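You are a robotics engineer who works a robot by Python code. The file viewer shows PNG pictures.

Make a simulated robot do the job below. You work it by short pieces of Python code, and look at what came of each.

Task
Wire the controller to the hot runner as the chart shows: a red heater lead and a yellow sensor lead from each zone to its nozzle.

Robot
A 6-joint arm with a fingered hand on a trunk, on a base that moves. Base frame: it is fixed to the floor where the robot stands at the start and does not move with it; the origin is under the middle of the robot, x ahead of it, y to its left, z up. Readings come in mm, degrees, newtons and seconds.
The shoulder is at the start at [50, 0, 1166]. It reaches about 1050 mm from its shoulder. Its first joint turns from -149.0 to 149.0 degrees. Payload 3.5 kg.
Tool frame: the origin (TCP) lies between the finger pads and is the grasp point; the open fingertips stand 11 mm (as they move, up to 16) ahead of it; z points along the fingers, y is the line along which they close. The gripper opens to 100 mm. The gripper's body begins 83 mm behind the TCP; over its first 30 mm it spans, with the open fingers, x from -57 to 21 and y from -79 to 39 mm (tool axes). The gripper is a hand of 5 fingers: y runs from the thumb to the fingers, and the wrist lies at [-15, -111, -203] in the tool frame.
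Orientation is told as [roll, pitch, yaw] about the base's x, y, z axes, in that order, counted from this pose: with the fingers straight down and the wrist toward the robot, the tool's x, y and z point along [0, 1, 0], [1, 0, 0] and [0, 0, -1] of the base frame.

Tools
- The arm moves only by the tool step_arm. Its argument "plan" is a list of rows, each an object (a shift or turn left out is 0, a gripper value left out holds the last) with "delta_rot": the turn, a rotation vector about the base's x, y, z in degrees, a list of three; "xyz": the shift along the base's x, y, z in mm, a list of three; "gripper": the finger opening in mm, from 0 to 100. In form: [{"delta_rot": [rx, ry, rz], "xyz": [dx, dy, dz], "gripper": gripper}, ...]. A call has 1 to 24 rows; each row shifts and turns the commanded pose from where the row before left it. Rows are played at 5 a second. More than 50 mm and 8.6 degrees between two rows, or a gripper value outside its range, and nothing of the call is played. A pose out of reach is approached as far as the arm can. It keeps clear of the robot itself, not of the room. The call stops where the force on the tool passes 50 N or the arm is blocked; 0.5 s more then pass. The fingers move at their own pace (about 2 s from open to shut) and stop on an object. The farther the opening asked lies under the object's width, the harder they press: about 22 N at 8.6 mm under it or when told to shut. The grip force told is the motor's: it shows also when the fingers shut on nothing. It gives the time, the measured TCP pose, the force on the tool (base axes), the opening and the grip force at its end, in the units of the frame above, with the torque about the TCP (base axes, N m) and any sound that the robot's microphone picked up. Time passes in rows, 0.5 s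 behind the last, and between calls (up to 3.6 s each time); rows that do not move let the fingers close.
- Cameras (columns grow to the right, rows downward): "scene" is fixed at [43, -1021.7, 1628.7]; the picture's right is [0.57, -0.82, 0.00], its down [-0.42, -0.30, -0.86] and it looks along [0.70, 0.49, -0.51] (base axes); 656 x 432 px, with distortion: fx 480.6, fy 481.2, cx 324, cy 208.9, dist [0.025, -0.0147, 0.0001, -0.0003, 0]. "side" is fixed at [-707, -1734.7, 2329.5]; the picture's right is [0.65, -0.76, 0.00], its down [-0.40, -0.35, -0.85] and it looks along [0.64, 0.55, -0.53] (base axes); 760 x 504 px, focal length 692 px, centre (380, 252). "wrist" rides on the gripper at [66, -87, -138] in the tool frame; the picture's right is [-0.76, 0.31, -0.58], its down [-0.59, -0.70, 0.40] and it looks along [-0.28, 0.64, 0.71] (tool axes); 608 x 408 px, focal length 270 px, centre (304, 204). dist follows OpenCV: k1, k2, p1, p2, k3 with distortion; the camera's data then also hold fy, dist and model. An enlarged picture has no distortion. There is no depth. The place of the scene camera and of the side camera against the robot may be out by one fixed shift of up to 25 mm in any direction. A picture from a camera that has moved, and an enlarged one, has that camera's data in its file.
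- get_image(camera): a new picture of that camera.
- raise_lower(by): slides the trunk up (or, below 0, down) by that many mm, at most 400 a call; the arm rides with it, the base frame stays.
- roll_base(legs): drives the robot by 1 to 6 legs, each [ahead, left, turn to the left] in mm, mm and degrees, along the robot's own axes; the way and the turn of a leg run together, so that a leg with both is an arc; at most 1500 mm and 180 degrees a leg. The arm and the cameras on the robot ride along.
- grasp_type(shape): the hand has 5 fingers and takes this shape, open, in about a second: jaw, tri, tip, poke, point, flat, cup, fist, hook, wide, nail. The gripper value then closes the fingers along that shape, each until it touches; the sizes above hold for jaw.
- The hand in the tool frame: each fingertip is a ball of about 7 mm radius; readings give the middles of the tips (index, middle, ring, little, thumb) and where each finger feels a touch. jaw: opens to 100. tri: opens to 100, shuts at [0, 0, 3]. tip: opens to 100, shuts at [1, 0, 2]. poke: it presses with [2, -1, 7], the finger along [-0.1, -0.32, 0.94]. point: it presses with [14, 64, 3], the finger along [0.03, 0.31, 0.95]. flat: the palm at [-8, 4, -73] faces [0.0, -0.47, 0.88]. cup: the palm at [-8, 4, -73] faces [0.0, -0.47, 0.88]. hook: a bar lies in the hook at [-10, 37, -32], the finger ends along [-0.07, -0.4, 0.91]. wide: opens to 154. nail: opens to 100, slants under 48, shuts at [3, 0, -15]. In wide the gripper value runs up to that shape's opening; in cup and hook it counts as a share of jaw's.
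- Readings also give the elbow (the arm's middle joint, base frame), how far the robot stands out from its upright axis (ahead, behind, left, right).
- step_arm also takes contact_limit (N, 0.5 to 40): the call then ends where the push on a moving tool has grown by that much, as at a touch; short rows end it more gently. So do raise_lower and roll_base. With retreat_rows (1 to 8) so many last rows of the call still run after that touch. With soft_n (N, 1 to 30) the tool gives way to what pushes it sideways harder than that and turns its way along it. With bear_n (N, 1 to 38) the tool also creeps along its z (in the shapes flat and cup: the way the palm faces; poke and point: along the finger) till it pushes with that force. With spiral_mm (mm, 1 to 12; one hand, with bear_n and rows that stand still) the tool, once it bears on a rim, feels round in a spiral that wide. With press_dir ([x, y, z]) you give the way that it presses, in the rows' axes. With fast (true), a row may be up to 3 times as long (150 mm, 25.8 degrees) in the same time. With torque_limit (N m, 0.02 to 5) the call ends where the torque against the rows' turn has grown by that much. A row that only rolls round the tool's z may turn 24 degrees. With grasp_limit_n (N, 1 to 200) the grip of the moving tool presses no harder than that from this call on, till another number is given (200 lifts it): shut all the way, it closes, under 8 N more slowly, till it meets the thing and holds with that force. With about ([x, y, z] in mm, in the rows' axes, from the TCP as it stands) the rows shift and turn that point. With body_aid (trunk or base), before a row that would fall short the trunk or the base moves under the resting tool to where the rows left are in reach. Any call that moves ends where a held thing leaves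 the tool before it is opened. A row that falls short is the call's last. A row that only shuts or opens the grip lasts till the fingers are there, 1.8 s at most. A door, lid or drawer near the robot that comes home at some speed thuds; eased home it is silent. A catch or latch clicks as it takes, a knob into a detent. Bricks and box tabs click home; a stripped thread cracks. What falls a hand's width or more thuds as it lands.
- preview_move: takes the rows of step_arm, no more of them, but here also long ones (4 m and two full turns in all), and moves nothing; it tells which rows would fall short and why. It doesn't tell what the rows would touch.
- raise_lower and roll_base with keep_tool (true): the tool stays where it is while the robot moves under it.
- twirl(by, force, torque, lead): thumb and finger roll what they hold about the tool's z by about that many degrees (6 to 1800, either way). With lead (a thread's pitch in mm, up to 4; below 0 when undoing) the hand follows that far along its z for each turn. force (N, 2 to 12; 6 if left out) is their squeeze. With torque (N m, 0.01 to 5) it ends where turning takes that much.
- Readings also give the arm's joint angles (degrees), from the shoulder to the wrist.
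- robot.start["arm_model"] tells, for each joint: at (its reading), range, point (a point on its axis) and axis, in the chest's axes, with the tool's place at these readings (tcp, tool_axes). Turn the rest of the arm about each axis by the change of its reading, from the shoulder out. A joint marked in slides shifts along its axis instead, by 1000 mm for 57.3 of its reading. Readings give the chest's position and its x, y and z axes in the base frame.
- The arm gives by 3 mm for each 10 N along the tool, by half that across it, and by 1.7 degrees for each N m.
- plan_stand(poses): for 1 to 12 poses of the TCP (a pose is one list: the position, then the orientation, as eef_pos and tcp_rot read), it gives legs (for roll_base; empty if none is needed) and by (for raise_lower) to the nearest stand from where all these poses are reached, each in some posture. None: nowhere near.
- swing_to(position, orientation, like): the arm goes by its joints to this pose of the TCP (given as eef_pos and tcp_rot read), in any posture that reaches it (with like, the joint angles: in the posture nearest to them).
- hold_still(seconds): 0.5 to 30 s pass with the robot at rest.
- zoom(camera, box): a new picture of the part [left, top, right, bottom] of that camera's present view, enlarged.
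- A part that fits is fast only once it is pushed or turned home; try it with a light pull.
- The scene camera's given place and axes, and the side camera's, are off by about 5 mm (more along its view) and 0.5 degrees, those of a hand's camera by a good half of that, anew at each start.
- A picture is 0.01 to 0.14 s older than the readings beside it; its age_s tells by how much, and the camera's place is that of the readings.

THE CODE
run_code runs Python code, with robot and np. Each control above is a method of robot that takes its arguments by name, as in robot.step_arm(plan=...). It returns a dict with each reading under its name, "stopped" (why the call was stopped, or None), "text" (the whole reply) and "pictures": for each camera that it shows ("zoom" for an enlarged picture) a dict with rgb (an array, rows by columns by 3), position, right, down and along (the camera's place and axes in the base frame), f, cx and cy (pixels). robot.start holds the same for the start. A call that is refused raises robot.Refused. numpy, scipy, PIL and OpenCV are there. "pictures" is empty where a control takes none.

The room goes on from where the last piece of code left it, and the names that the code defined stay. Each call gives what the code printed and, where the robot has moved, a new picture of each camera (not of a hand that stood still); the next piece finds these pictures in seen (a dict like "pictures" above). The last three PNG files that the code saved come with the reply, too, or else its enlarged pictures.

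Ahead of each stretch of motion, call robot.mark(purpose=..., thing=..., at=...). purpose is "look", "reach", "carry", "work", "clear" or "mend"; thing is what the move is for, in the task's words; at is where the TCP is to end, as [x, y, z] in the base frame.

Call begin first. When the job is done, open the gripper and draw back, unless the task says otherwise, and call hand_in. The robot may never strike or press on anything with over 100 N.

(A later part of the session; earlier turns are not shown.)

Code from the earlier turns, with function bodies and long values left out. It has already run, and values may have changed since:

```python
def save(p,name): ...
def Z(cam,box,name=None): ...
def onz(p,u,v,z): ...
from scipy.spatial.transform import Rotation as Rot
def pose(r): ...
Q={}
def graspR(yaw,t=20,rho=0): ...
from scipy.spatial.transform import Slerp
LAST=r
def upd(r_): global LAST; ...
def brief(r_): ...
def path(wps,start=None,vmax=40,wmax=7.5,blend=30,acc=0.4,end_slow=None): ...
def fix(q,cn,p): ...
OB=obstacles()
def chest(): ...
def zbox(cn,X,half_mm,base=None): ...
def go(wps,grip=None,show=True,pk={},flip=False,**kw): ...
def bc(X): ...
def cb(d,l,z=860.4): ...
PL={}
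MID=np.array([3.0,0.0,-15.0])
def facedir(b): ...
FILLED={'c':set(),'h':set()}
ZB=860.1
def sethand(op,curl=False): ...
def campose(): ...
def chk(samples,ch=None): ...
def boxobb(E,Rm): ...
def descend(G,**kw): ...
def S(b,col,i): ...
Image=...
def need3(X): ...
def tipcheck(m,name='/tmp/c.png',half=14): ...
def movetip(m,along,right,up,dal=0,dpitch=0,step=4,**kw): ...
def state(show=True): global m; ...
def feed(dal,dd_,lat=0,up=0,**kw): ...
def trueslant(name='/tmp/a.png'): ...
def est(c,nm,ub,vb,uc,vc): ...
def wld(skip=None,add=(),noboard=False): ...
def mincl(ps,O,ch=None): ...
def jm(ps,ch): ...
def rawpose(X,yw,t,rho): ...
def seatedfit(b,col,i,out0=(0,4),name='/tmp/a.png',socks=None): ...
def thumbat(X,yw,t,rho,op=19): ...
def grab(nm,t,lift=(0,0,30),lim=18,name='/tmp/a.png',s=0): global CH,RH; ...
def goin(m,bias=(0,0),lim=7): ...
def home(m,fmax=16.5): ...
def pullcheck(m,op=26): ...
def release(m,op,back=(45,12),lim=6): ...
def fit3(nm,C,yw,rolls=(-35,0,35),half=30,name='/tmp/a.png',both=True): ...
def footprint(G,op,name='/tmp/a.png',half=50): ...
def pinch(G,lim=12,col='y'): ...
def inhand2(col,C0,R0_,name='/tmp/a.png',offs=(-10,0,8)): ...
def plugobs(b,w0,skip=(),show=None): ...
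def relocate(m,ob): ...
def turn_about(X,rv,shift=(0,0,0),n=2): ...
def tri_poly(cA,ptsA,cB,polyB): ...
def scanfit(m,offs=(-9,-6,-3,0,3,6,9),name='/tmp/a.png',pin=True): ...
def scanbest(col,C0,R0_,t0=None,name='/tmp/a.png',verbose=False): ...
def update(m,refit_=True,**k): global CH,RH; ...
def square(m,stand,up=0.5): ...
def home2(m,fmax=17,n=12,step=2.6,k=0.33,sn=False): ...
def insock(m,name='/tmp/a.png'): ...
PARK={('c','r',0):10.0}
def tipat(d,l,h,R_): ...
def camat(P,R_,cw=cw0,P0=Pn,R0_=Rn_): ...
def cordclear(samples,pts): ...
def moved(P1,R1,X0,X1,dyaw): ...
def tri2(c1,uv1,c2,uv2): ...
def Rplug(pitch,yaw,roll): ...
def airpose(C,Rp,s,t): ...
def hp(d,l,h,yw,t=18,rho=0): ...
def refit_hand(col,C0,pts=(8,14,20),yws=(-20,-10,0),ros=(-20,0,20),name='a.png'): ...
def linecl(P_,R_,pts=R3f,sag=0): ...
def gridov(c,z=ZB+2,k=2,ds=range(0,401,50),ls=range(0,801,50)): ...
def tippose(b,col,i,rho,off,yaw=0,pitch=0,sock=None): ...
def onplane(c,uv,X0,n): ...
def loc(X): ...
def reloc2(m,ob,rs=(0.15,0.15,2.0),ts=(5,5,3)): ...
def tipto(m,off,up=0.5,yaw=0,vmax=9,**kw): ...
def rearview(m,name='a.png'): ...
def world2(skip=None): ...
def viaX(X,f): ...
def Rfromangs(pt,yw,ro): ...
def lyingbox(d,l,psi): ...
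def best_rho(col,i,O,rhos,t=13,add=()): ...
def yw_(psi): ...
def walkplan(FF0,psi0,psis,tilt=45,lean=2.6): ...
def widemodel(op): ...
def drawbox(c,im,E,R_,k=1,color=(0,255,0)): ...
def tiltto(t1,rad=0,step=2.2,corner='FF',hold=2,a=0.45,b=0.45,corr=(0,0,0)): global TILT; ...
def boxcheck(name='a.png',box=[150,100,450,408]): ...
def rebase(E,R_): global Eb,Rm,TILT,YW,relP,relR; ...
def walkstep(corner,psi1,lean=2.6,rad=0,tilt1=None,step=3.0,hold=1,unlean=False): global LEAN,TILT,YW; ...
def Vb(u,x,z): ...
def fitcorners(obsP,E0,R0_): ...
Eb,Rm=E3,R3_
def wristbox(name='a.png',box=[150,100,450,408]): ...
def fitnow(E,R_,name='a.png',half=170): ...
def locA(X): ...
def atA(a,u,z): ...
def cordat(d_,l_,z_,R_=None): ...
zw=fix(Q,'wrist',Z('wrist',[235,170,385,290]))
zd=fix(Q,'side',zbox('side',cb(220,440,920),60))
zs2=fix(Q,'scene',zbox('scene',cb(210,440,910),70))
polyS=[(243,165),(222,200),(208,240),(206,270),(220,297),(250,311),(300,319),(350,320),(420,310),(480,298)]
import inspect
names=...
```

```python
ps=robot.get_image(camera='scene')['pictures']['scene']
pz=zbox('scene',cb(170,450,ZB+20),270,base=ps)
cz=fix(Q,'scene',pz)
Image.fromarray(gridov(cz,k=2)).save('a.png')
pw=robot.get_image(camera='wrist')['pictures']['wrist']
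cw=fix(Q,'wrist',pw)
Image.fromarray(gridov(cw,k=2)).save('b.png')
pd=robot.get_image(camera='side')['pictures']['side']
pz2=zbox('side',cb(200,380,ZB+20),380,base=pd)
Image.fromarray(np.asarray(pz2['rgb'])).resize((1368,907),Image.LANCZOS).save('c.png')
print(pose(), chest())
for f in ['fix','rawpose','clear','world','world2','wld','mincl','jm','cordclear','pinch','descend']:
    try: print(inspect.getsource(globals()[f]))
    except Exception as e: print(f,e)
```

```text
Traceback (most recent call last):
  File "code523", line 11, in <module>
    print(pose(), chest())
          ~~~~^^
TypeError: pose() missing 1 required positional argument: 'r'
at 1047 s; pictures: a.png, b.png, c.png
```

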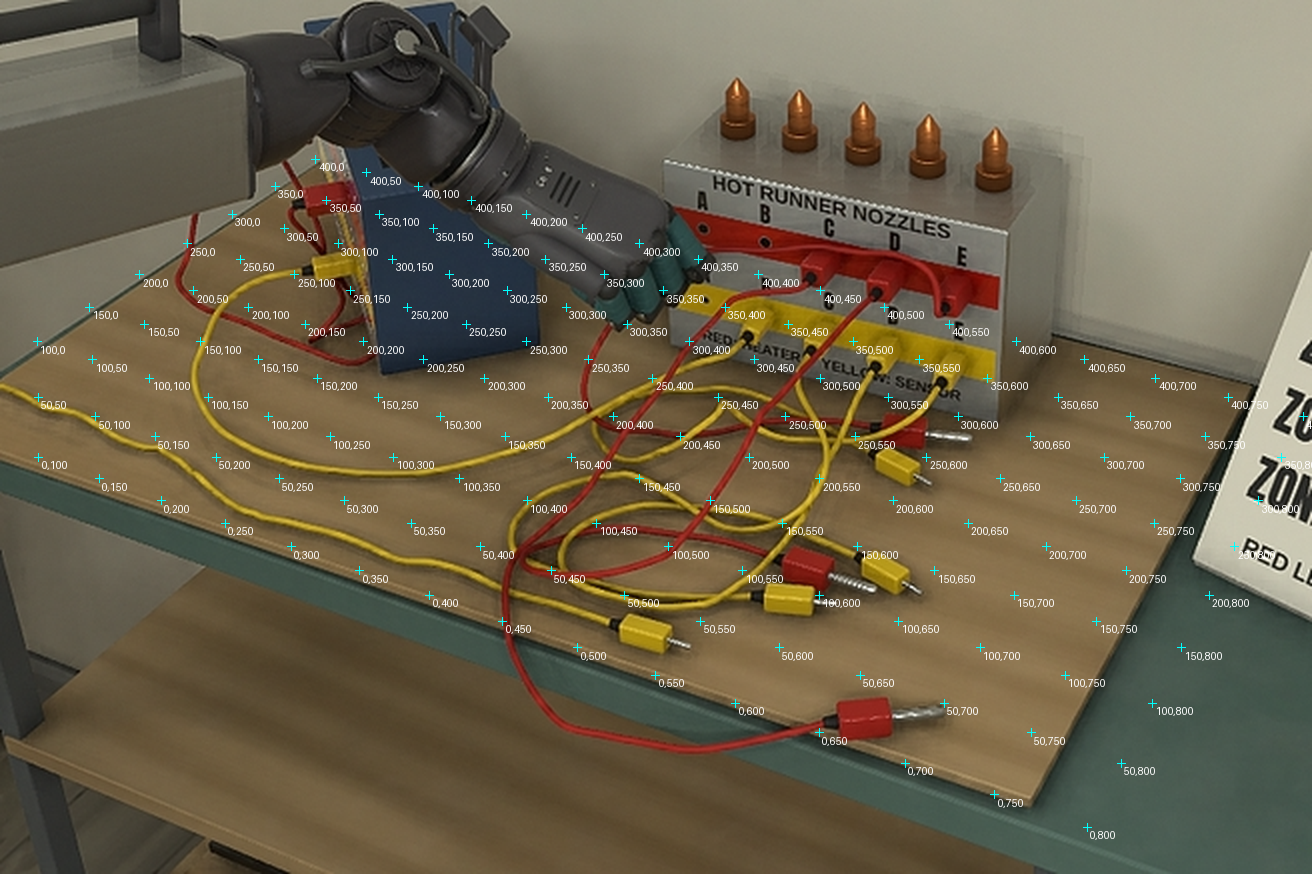

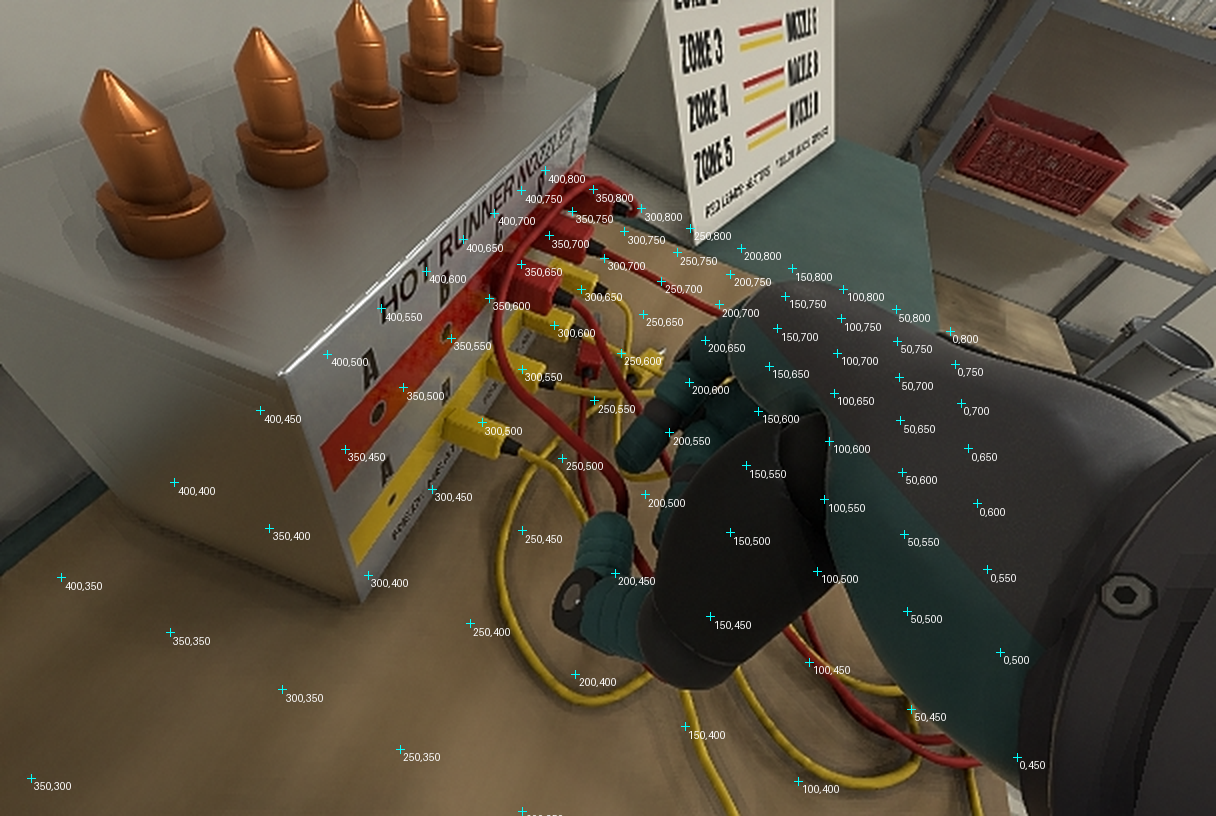

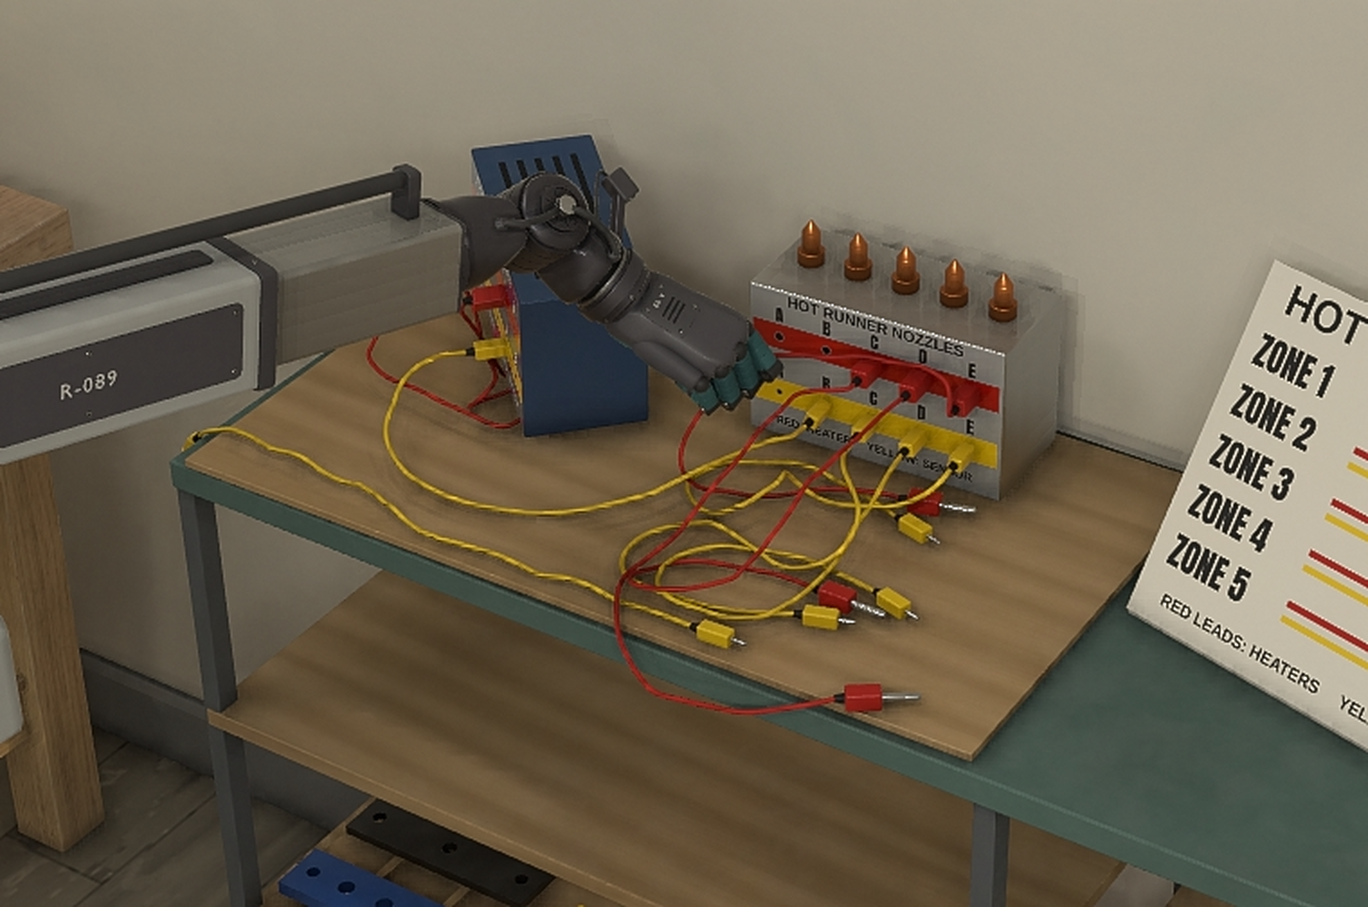

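```python
print(MID, PARK, FILLED, {k:(bc(np.r_[v[0][:2],0]).round(),round(v[1])) for k,v in PL.items()})
print('Z4y boot',bc(S('c','y',3)-facedir('c')*37).round(), (S('c','y',3)[2]-ZB).round())
pts=[(305,272),(240,290),(205,330),(195,380),(215,425),(280,460),(350,474),(400,473),(450,465),(500,450),(550,432),(600,410),(650,385),(700,365),(745,342)]
for u,v in pts: print((u,v),bc(onz(cz,u/2,v/2,ZB+2)).round())
```

```text
[  3.   0. -15.] {('c', 'r', 0): 10.0, ('c', 'r', 1): 10.0} {'c': {('r', 3), ('r', 1), ('y', 3), ('r', 0)}, 'h': {('y', 2), ('r', 2), ('r', 3), ('r', 4), ('y', 3), ('y', 4), ('y', 1)}} {'Lr4': (array([312.,  69.]), 96), 'Ry5': (array([226., 590.]), -97), 'Rr5': (array([270., 709.]), -94), 'Ry3': (array([147., 626.]), -78), 'Rr2': (array([109., 577.]), -71), 'Ry2': (array([ 94., 589.]), -70), 'Ry1': (array([ 24., 535.]), -77), 'Rr1': (array([ 15., 671.]), -80)}
Z4y boot [185. 183.] 51.0
(305, 272) [256. 104.]
(240, 290) [216.  79.]
(205, 330) [163.  92.]
(195, 380) [112. 128.]
(215, 425) [ 77. 175.]
(280, 460) [ 66. 238.]
(350, 474) [ 74. 286.]
(400, 473) [ 88. 313.]
(450, 465) [109. 336.]
(500, 450) [137. 355.]
(550, 432) [167. 373.]
(600, 410) [203. 388.]
(650, 385) [242. 403.]
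(700, 365) [278. 420.]
(745, 342) [317. 434.]
at 1047 s; pictures: none, as the robot has not moved
```

```python
poly=np.array(pts)/2
for e,X in tri_poly(cw,np.array([(688,695),(700,735),(718,778),(735,812),(560,475),(580,510)])/2,cz,poly): print(round(e,1),bc(X).round(),(X[2]-ZB).round())
cd=fix(Q,'side',pz2); k_=1368/pz2['rgb'].shape[1]
polyd=np.array([(470,352),(430,360),(400,385),(387,420),(393,455),(415,485),(450,503),(500,512),(550,513),(600,505),(650,490),(700,470),(750,452),(790,435),(808,424)])/k_
for e,X in tri_poly(cz,poly,cd,polyd): print('s',round(e,1),bc(X).round(),(X[2]-ZB).round())
```

```text
0.0 [158. 403.] 27.0
0.1 [149. 393.] 23.0
0.1 [139. 383.] 20.0
0.2 [130. 376.] 18.0
0.2 [241. 460.] 45.0
0.1 [226. 450.] 41.0
s 0.0 [-772. 1063.] 808.0
s 0.1 [-769. 1063.] 808.0
s 0.1 [-773. 1070.] 814.0
s 0.0 [-785. 1084.] 828.0
s 0.0 [-813. 1112.] 857.0
s 0.0 [-881. 1174.] 926.0
s 0.1 [ 95. 267.] -18.0
s 0.1 [ 87. 315.] 3.0
s 0.1 [103. 341.] 7.0
s 0.1 [183. 319.] -40.0
s 0.1 [190. 357.] -17.0
s 0.3 [139. 431.] 55.0
s 0.0 [-1339.  1407.] 1260.0
s 0.0 [247. 439.] 26.0
s 0.0 [182. 509.] 101.0
at 1047 s; pictures: none, as the robot has not moved
```

```python
sethand(16)
OB['c']=boxobb(Eb,Rm)
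O=world2(); O={k:v for k,v in O.items() if k[:3] not in('Lr4',)}
Onb={k:v for k,v in O.items() if k!='board'}
r1s=[cb(258,511,ZB+100),cb(215,490,ZB+92),cb(150,475,ZB+62),cb(80,455,ZB+25),cb(28,440,ZB+6)]
for yw in (110,125,135):
  for t,rho in ((-8,0),(0,0),(-8,8)):
    R_=graspR(yw,t,rho); H=cordat(112,352,50,R_); G=cordat(112,352,9,R_); E_=cordat(80,432,9,R_)
    sm=path([(pose(LAST)[0]+[-30,10,30],pose(LAST)[1]),(cordat(140,365,130,R_)),H,G,E_])
    print(yw,t,rho,chk(sm)[:2],jm(sm,chest()[0]),mincl(sm,Onb),mincl([G],{'board':O['board']}),cordclear([E_],r1s))
```

```text
110 -8 0 [] 23 (40, '', 0) (0.3, 'board', 3) (-6.1, 0, 7)
110 0 0 [] 24 (40, '', 0) (0.3, 'board', 3) (-8.5, 0, 7)
110 -8 8 [] 27 (40, '', 0) (-2.0, 'board', 3) (-6.6, 0, 10)
125 -8 0 [] 23 (40, '', 0) (0.3, 'board', 3) (-8.8, 0, 9)
125 0 0 [] 24 (40, '', 0) (0.3, 'board', 3) (-8.4, 0, 7)
125 -8 8 [] 26 (40, '', 0) (-2.0, 'board', 3) (-8.0, 0, 9)
135 -8 0 [] 21 (40, '', 0) (0.3, 'board', 3) (-6.0, 0, 9)
135 0 0 [] 15 (40, '', 0) (0.3, 'board', 3) (-8.3, 0, 7)
135 -8 8 [] 19 (40, '', 0) (-2.0, 'board', 3) (-6.7, 0, 0)
at 1047 s; pictures: none, as the robot has not moved
```

```python
Rg=graspR(122,-4,0); H=cordat(112,352,48,Rg)
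robot.mark(purpose='reach',thing='yellow lead of nozzle B (its slack)',at=[float(x) for x in H[0]])
P0,Rn=pose(LAST); Rmid=Slerp([0,1],Rot.from_matrix([Rn,Rg]))(0.6).as_matrix()
W=[(P0+[-20,12,26],Rn),cordat(140,365,140,Rmid),cordat(115,354,95,Rg),H]
sm=path(W,vmax=34); print(chk(sm),mincl(sm,O))
r=go(W,grip=18,pk=dict(vmax=34))
cw=fix(Q,'wrist',robot.get_image(camera='wrist')['pictures']['wrist']); Image.fromarray(gridov(cw,k=2)).save('b.png')
cz=fix(Q,'scene',zbox('scene',cb(150,410,ZB+20),130)); Image.fromarray(gridov(cz,k=2)).save('a.png')
```

```text
[] (39.3, 'board', 3)
stopped: None | t: 1050.8 | eef_pos: [777.4, -255.5, 890.2] | tcp_rot: [-4.4, 0.3, 31.8] | force: [-0.7, 0.2, 0.6] | moment: [-0.01, -0.01, -0.01] | grip_width: 17.1 | grasp_force: 0.1 | fingertips: [[3.5, 16.5, -13.8], [-9.3, -11.8, -32.8], [-24.6, -16.9, -39.8], [-33.0, -16.5, -49.4], [2.0, -16.0, -15.7]] | joint angles: [17.5, 78.2, 0.0, 6.0, 30.7, -53.6, -63.4] | joints allow a turn about the tool's z of: [210.0, -130.0]
at 1051 s; pictures: scene, wrist, side, b.png, a.png
```

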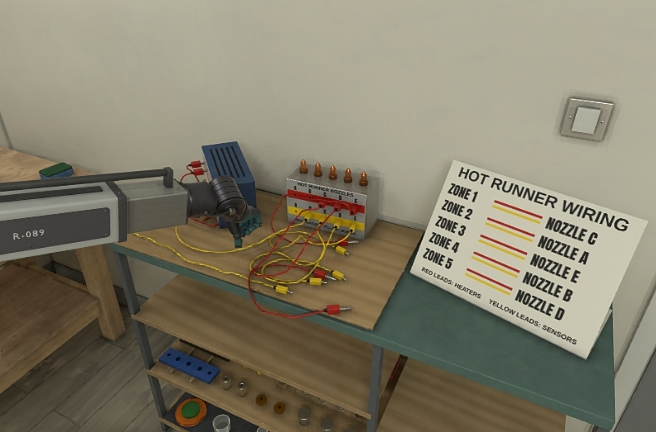

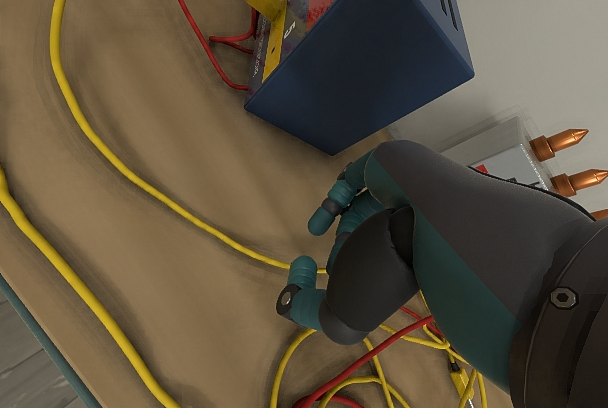

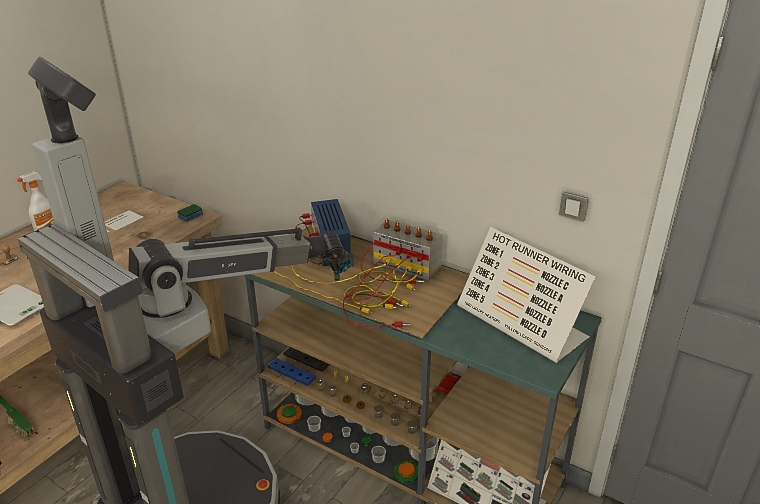

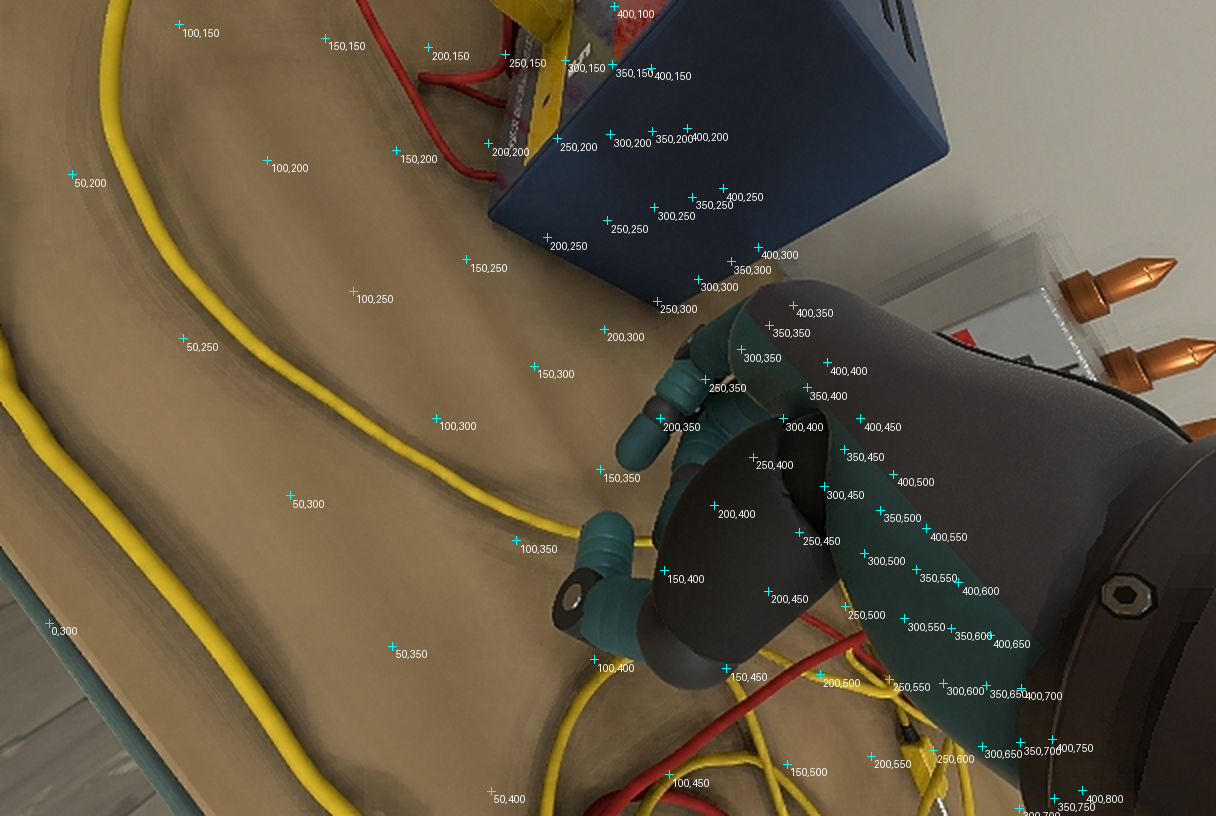

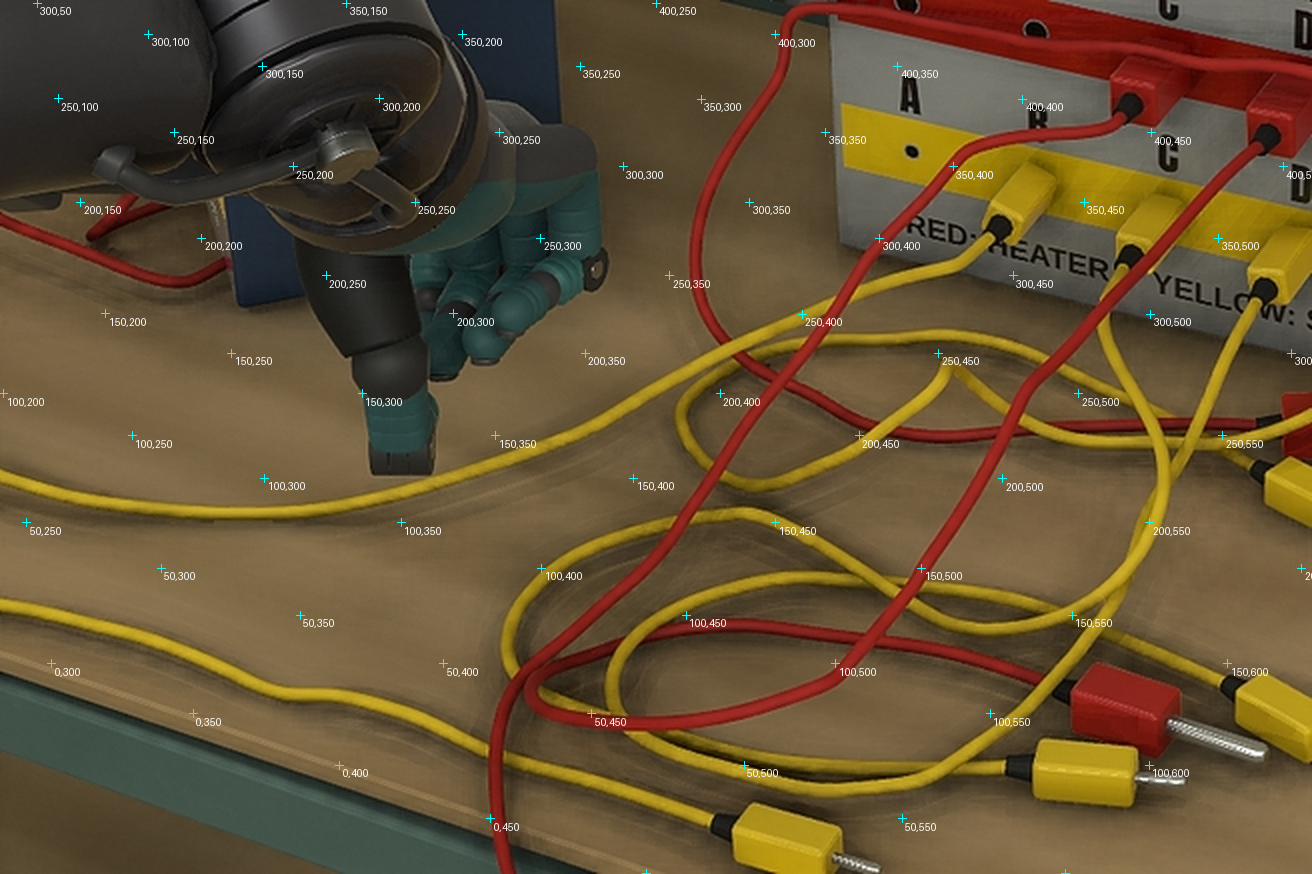

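```python
poly=np.array([(0,477),(100,502),(200,514),(280,513),(350,502),(430,484),(500,462),(570,438),(620,410),(670,380),(730,349)])/2
for e,X in tri_poly(cw,np.array([(320,395),(400,446),(470,490),(520,515),(560,528),(578,533),(645,541)])/2,cz,poly): print(round(e,1),bc(X).round(1),(X[2]-ZB).round(1))
Pc,Rc,Pn,Rn=campose(); print(Pc-Pn)
```

```text
0.0 [ 71.5 277.8] 2.6
0.0 [ 85.1 302.1] -0.6
0.1 [ 94.7 326.3] 3.9
0.1 [102.8 342.7] 8.2
0.1 [112.  354.8] 10.5
0.0 [116.1 360.1] 12.2
0.1 [137.2 379.2] 16.0
[-0.3  1.7 -0. ]
at 1051 s; pictures: none, as the robot has not moved
```

```python
G=cordat(111,353.5,9.2,Rg)
robot.mark(purpose='reach',thing='yellow lead of nozzle B (its slack)',at=[float(x) for x in G[0]])
r=descend(G)
r=upd(robot.step_arm(plan=[{'gripper':0}],grasp_limit_n=12)); brief(r)
pz=Z('wrist',[270,210,372,278],'a.png')
```

```text
down [776.0, -259.4, 854.9] [0.8, -0.9, -0.2] None None
stopped: None | t: 1053.9 | eef_pos: [775.9, -259.3, 855.2] | tcp_rot: [-3.9, -0.3, 32.2] | force: [-0.4, 0.4, 0.5] | mean force: [-0.09, -0.11, 0.07] | moment: [0.0, 0.0, 0.0] | grip_width: 0.0 | grasp_force: 11.3 | fingertips: [[4.3, 6.8, -14.9], [-9.3, -11.8, -32.8], [-24.6, -16.9, -39.8], [-33.0, -16.5, -49.4], [2.0, -9.2, -13.7]] | joint angles: [18.2, 74.7, 0.0, 6.5, 33.4, -51.4, -67.1] | joints allow a turn about the tool's z of: [210.0, -130.0]
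at 1054 s; pictures: scene, wrist, side, a.png
```

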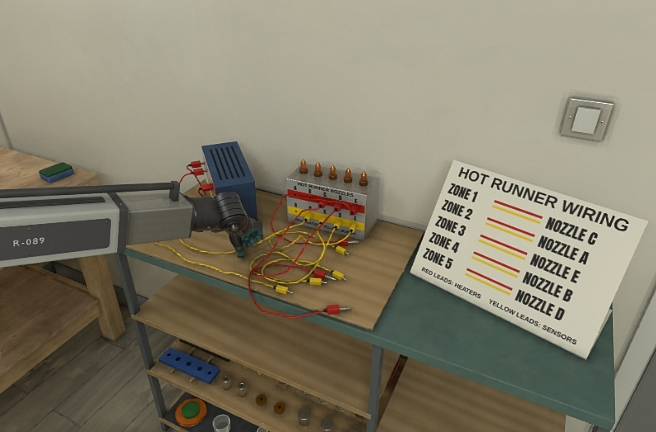

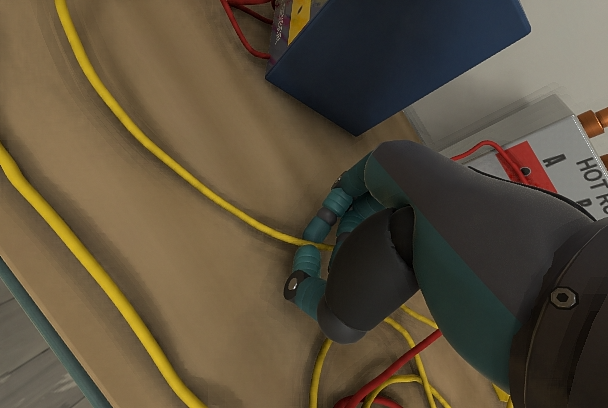

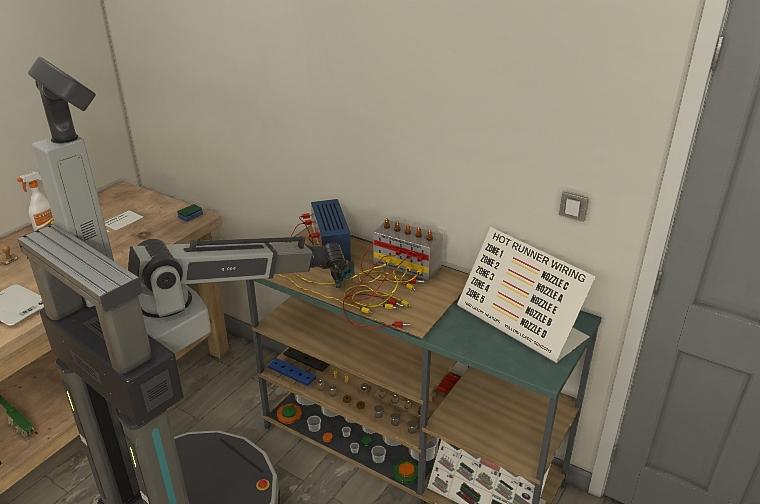

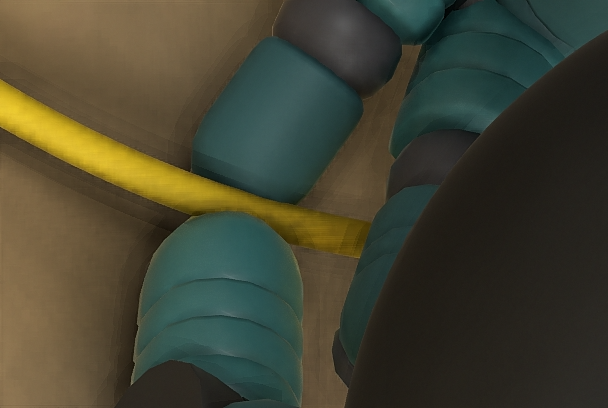

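```python
R2_=graspR(128,-6,0); E_=cordat(86,426,15,R2_)
robot.mark(purpose='carry',thing='yellow lead of nozzle B (its slack)',at=[float(x) for x in E_[0]])
r=go([cordat(97,385,17,Rg),E_],pk=dict(vmax=14,blend=15))
cz=fix(Q,'scene',zbox('scene',cb(150,370,ZB+20),220)); Image.fromarray(gridov(cz,k=2)).save('a.png')
```

```text
stopped: None | t: 1056.4 | eef_pos: [762.9, -333.5, 858.1] | tcp_rot: [-5.9, 0.1, 37.8] | force: [0.6, 0.0, 0.5] | moment: [0.0, -0.03, -0.01] | grip_width: 0.0 | grasp_force: 11.8 | fingertips: [[5.3, 6.5, -16.1], [-8.6, -15.3, -50.1], [-23.0, -20.4, -54.2], [-32.2, -17.0, -62.7], [2.8, -7.9, -16.3]] | joint angles: [25.5, 75.6, 0.0, 7.5, 35.9, -57.7, -79.6] | joints allow a turn about the tool's z of: [220.0, -120.0]
at 1056 s; pictures: scene, wrist, side, a.png
```

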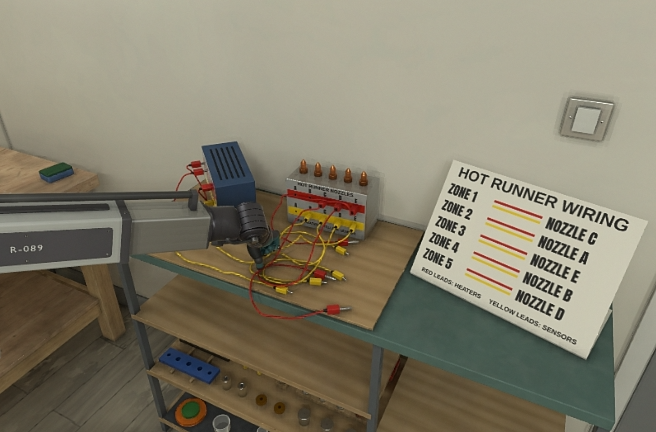

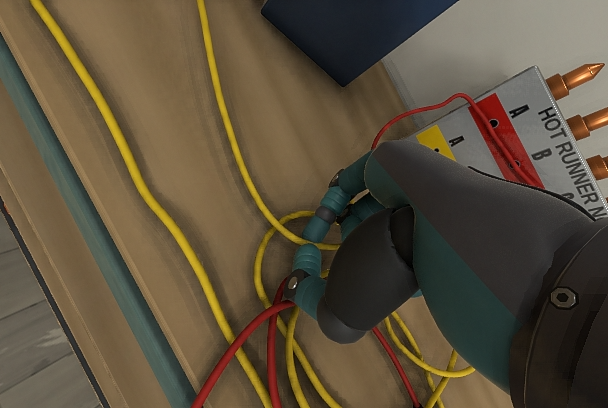

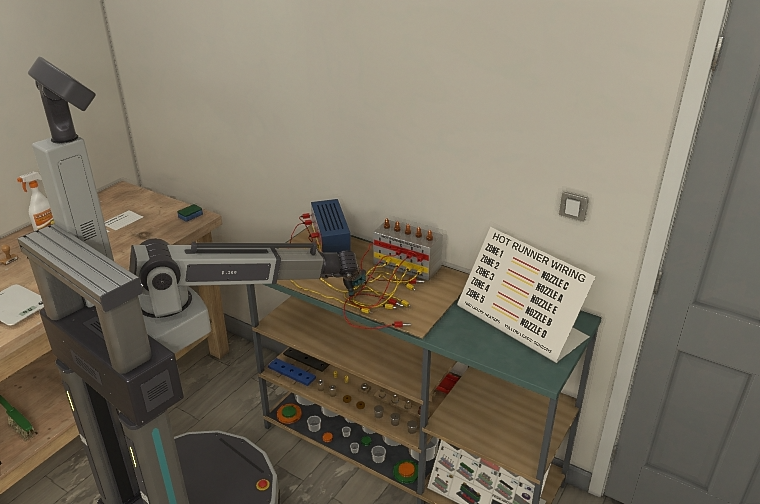

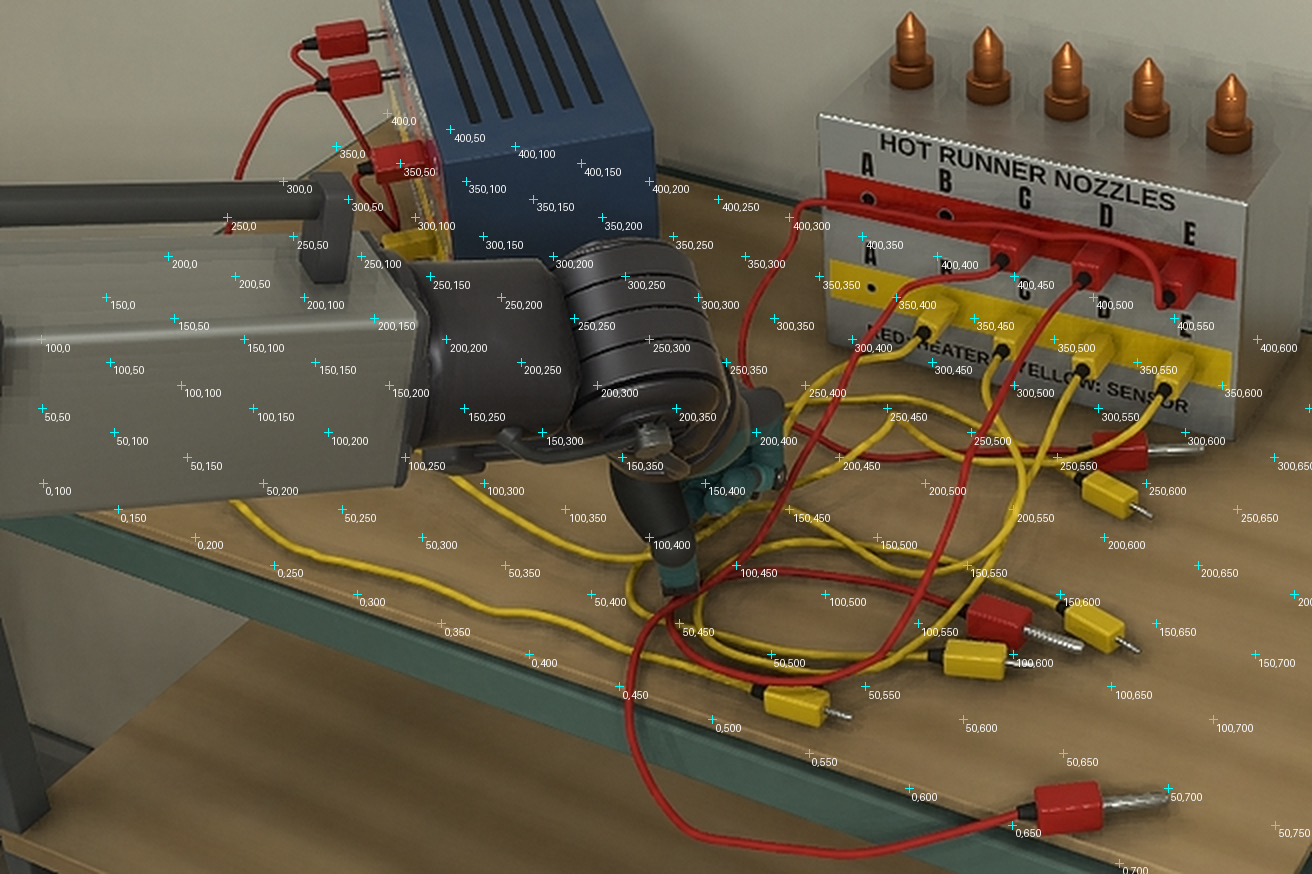

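```python
r=upd(robot.step_arm(plan=[{'gripper':14}]))
Rg=graspR(118,-6,0); H=cordat(150,395,85,Rg)
robot.mark(purpose='reach',thing='red lead of nozzle E (to unthread it)',at=[float(x) for x in H[0]])
W=[cordat(88,420,55,R2_),H]; sm=path(W,vmax=20); print(chk(sm),mincl(sm,O))
r=go(W,grip=16,pk=dict(vmax=20,blend=15))
cw=fix(Q,'wrist',robot.get_image(camera='wrist')['pictures']['wrist']); Image.fromarray(gridov(cw,k=2)).save('b.png')
cz=fix(Q,'scene',zbox('scene',cb(170,430,ZB+20),150)); Image.fromarray(gridov(cz,k=2)).save('a.png')
```

```text
[] (12.6, 'board', 3)
stopped: None | t: 1059.8 | eef_pos: [819.8, -292.8, 927.8] | tcp_rot: [-5.9, 0.2, 28.1] | force: [-1.3, 0.7, -0.2] | moment: [-0.05, 0.01, -0.01] | grip_width: 16.0 | grasp_force: 0.0 | fingertips: [[2.4, 16.3, -13.4], [-8.1, -11.4, -31.7], [-23.8, -15.7, -40.5], [-32.9, -16.0, -49.5], [1.4, -16.0, -14.4]] | joint angles: [18.9, 82.5, 0.0, 8.2, 27.5, -55.2, -59.0] | joints allow a turn about the tool's z of: [190.0, -120.0]
at 1060 s; pictures: scene, wrist, side, b.png, a.png
```

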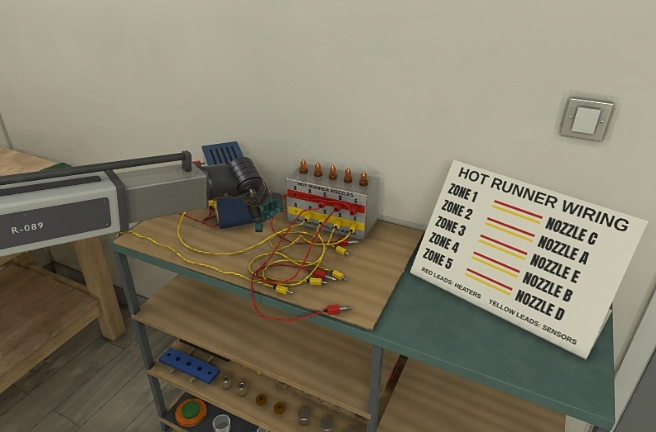

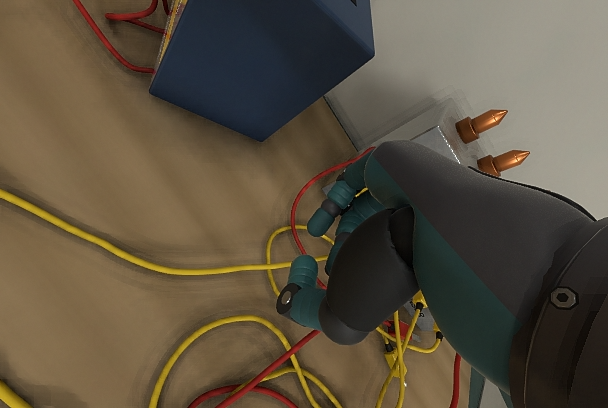

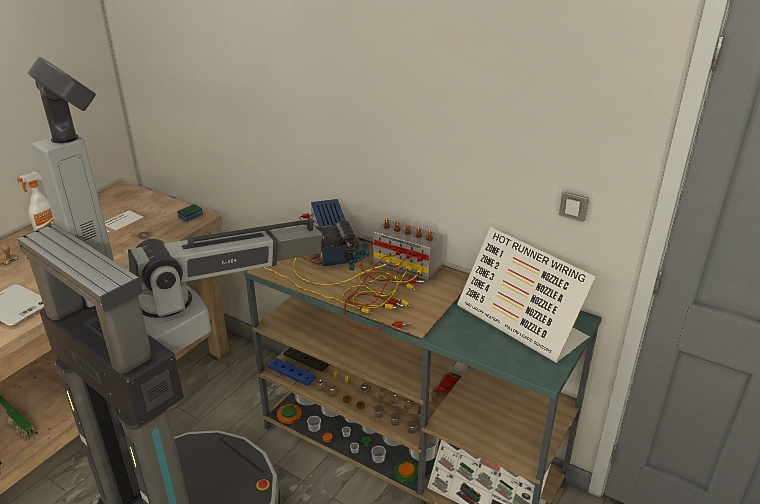

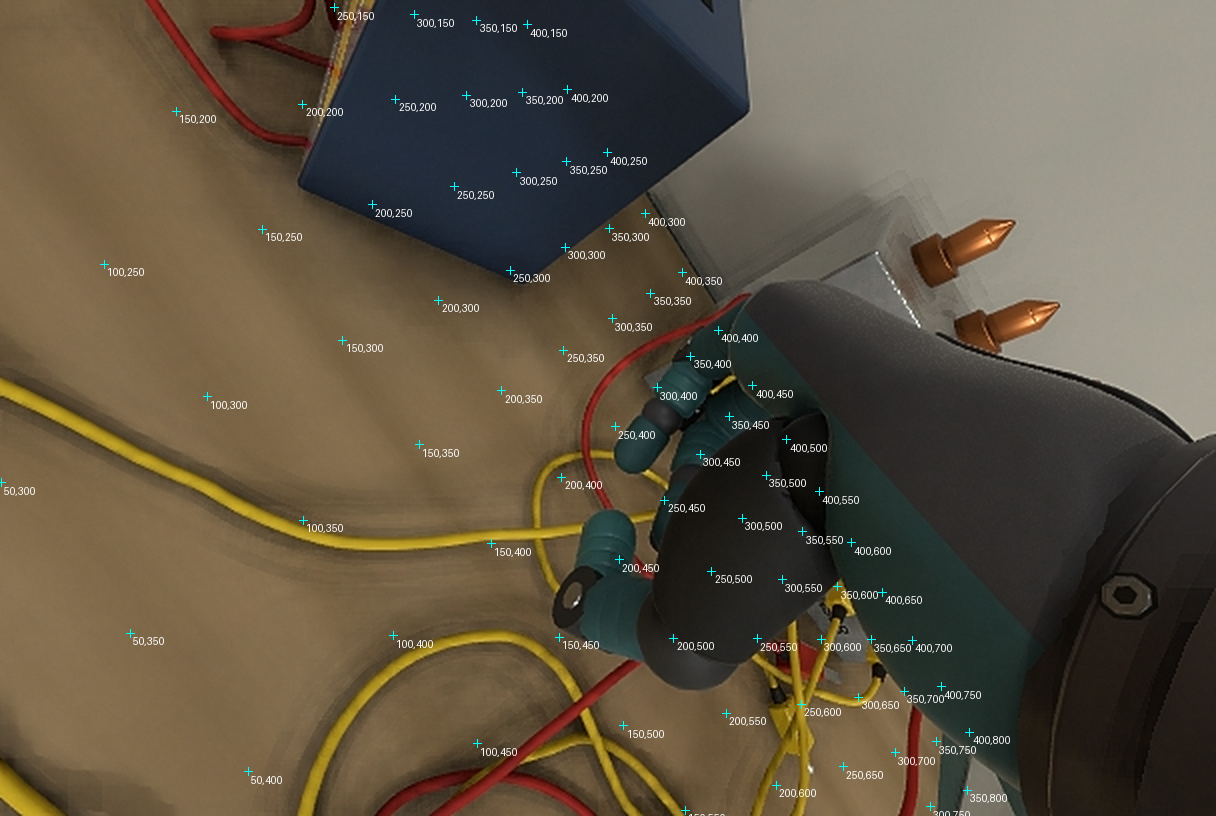

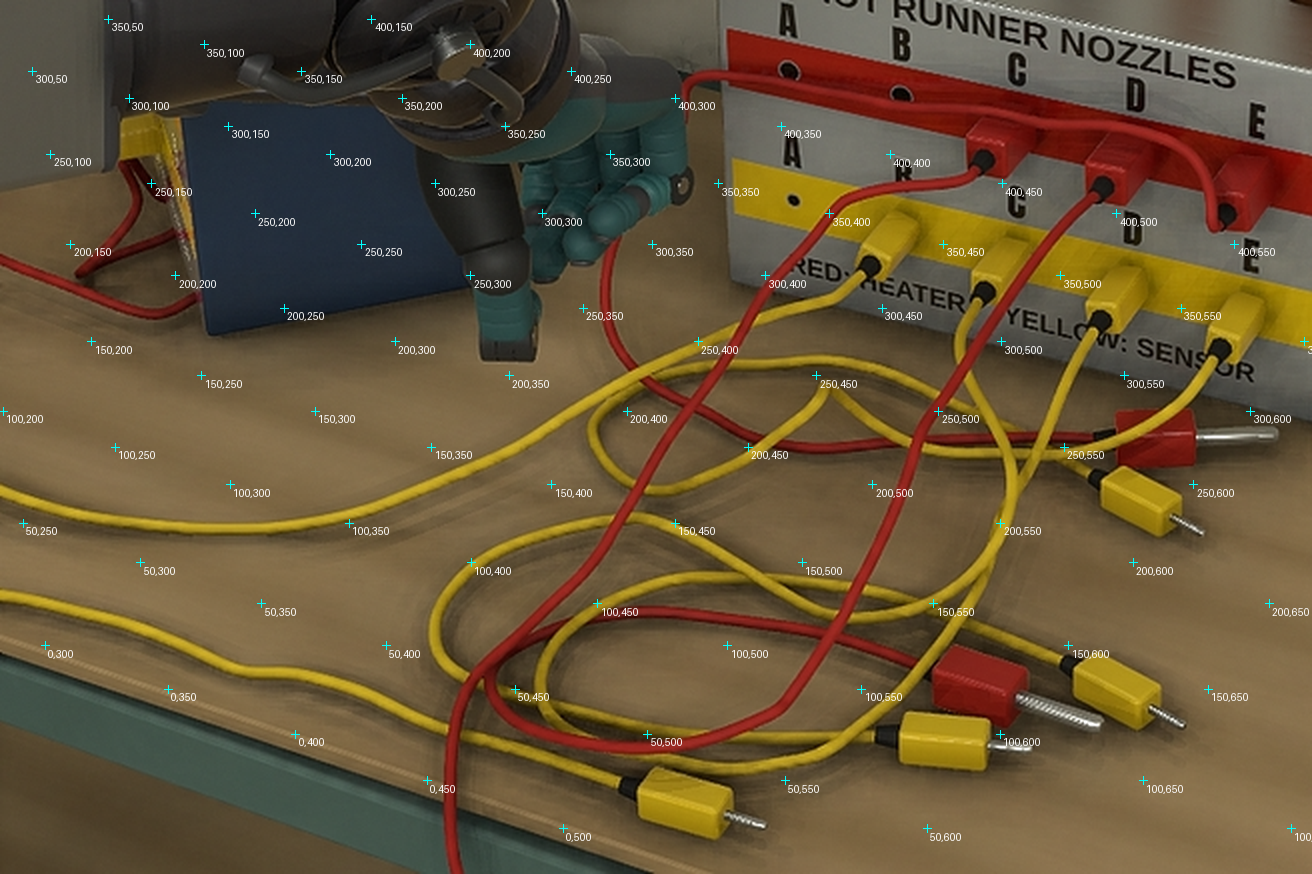

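```python
poly=np.array([(690,85),(686,120),(650,180),(615,240),(606,280),(607,320),(622,358),(650,385),(700,414),(760,440),(820,448),(900,442),(1000,436)])/2
r5p=[]
for e,X in tri_poly(cw,np.array([(745,297),(700,322),(640,352),(605,380),(588,420),(588,455),(598,485),(610,508),(645,568)])/2,cz,poly): print(round(e,1),bc(X).round(1),(X[2]-ZB).round(1)); r5p.append(X)
print('y4'); poly=np.array([(300,522),(400,496),(500,455),(560,420),(620,385),(700,345),(780,312),(835,295),(865,270)])/2
y4p=[]
for e,X in tri_poly(cw,np.array([(350,543),(450,541),(520,534),(580,528),(645,519)])/2,cz,poly): print(round(e,1),bc(X).round(1),(X[2]-ZB).round(1)); y4p.append(X)
print('y5'); poly=np.array([(830,385),(780,430),(720,472),(660,492),(615,475),(593,435),(605,402),(660,372),(740,361),(830,360),(900,377),(970,408)])/2
y5p=[]
for e,X in tri_poly(cw,np.array([(558,590),(541,550),(538,500),(550,468),(580,454),(610,457),(660,481)])/2,cz,poly): print(round(e,1),bc(X).round(1),(X[2]-ZB).round(1)); y5p.append(X)
print([ (bc(S('h','r',i)-facedir('h')*37).round()) for i in range(5)])
```

```text
0.8 [288.8 377.7] 85.9
0.0 [275.8 375.9] 65.7
0.0 [248.5 371.3] 45.3
0.1 [232.2 373. ] 30.9
0.1 [217.3 384. ] 21.2
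0.0 [268.5 413.2] -49.8
0.0 [191.3 407. ] 30.5
0.0 [232.8 437. ] -20.0
0.0 [212.5 465.5] -0.3
y4
0.1 [102.9 364.6] 14.9
0.2 [128.1 384.9] 19.8
0.1 [148.8 399.4] 26.1
0.1 [168. 413.] 33.5
0.1 [194.  429.8] 40.0
y5
0.0 [161.9 435.2] 3.3
0.0 [162.5 415.1] 9.8
0.0 [207.2 408.8] -35.1
0.1 [239.7 403.5] -52.5
0.1 [215.8 397.2] 4.4
0.1 [231.3 409.1] 4.7
0.0 [254.5 440. ] 3.1
[array([256., 420.]), array([258., 465.]), array([260., 510.]), array([263., 555.]), array([265., 599.])]
at 1060 s; pictures: none, as the robot has not moved
```

```python
print(list(OB))
Onb={k:v for k,v in O.items() if k!='board'}
for yw,t,rho in ((55,12,0),(62,10,0),(70,8,0),(62,10,-8),(62,10,8)):
    R_=graspR(yw,t,rho); H=cordat(214,381,58,R_); G=cordat(219,382,22,R_)
    sm=path([cordat(180,385,88,Slerp([0,1],Rot.from_matrix([pose(LAST)[1],R_]))(0.8).as_matrix()),H,G],vmax=20)
    R3=graspR(75,5,rho)
    W=[cordat(224,352,45,R3),cordat(230,335,115,R3),cordat(236,305,178,R3),cordat(238,275,205,R3)]
    sm2=path(W,start=G,vmax=15)
    print(yw,t,rho,chk(sm+sm2)[:2],mincl(sm,Onb),mincl(sm2,Onb),cordclear([G],y4p+[cb(226,450,ZB+43)]))
```

```text
['c', 'h', 'nozzles', 'board', 'wall', 'sign']
55 12 0 [] (17.8, 'c', 16) (1.9, 'c', 3) (-8.1, 0, 9)
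62 10 0 [] (22.2, 'c', 16) (1.5, 'c', 3) (-8.5, 0, 10)
70 8 0 [] (29.2, 'c', 16) (1.5, 'c', 3) (-8.2, 0, 10)
62 10 -8 [] (19.3, 'c', 16) (2.5, 'c', 3) (-10.2, 0, 10)
62 10 8 [] (27.3, 'c', 16) (0.8, 'c', 3) (-8.8, 0, 10)
at 1060 s; pictures: none, as the robot has not moved
```

```python
Rg=graspR(62,8,4); H=cordat(213,380,52,Rg)
robot.mark(purpose='reach',thing='red lead of nozzle E (to unthread it)',at=[float(x) for x in cordat(219,382,22,Rg)[0]])
W=[cordat(182,383,86,Slerp([0,1],Rot.from_matrix([pose(LAST)[1],Rg]))(0.8).as_matrix()),H]
r=go(W,grip=18,pk=dict(vmax=22,blend=15))
cw=fix(Q,'wrist',Z('wrist',[220,160,400,281])); Image.fromarray(np.asarray(cw['rgb'])).resize((1216,816),Image.LANCZOS).save('b.png')
cz=fix(Q,'scene',zbox('scene',cb(215,400,ZB+30),80)); Image.fromarray(gridov(cz,k=2)).save('a.png')
```

```text
stopped: None | t: 1062.3 | eef_pos: [879.2, -268.0, 895.6] | tcp_rot: [7.9, 3.8, -28.4] | force: [-0.2, 0.2, 0.9] | moment: [0.0, -0.04, 0.02] | grip_width: 17.7 | grasp_force: 0.2 | fingertips: [[2.4, 16.3, -13.4], [-8.1, -11.4, -31.7], [-23.8, -15.7, -40.5], [-32.9, -16.0, -49.5], [2.6, -16.6, -14.7]] | joint angles: [10.6, 80.1, 0.0, 10.1, -5.3, -46.4, 23.5] | joints allow a turn about the tool's z of: [100.0, -120.0]
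at 1062 s; pictures: scene, wrist, side, b.png, a.png
```

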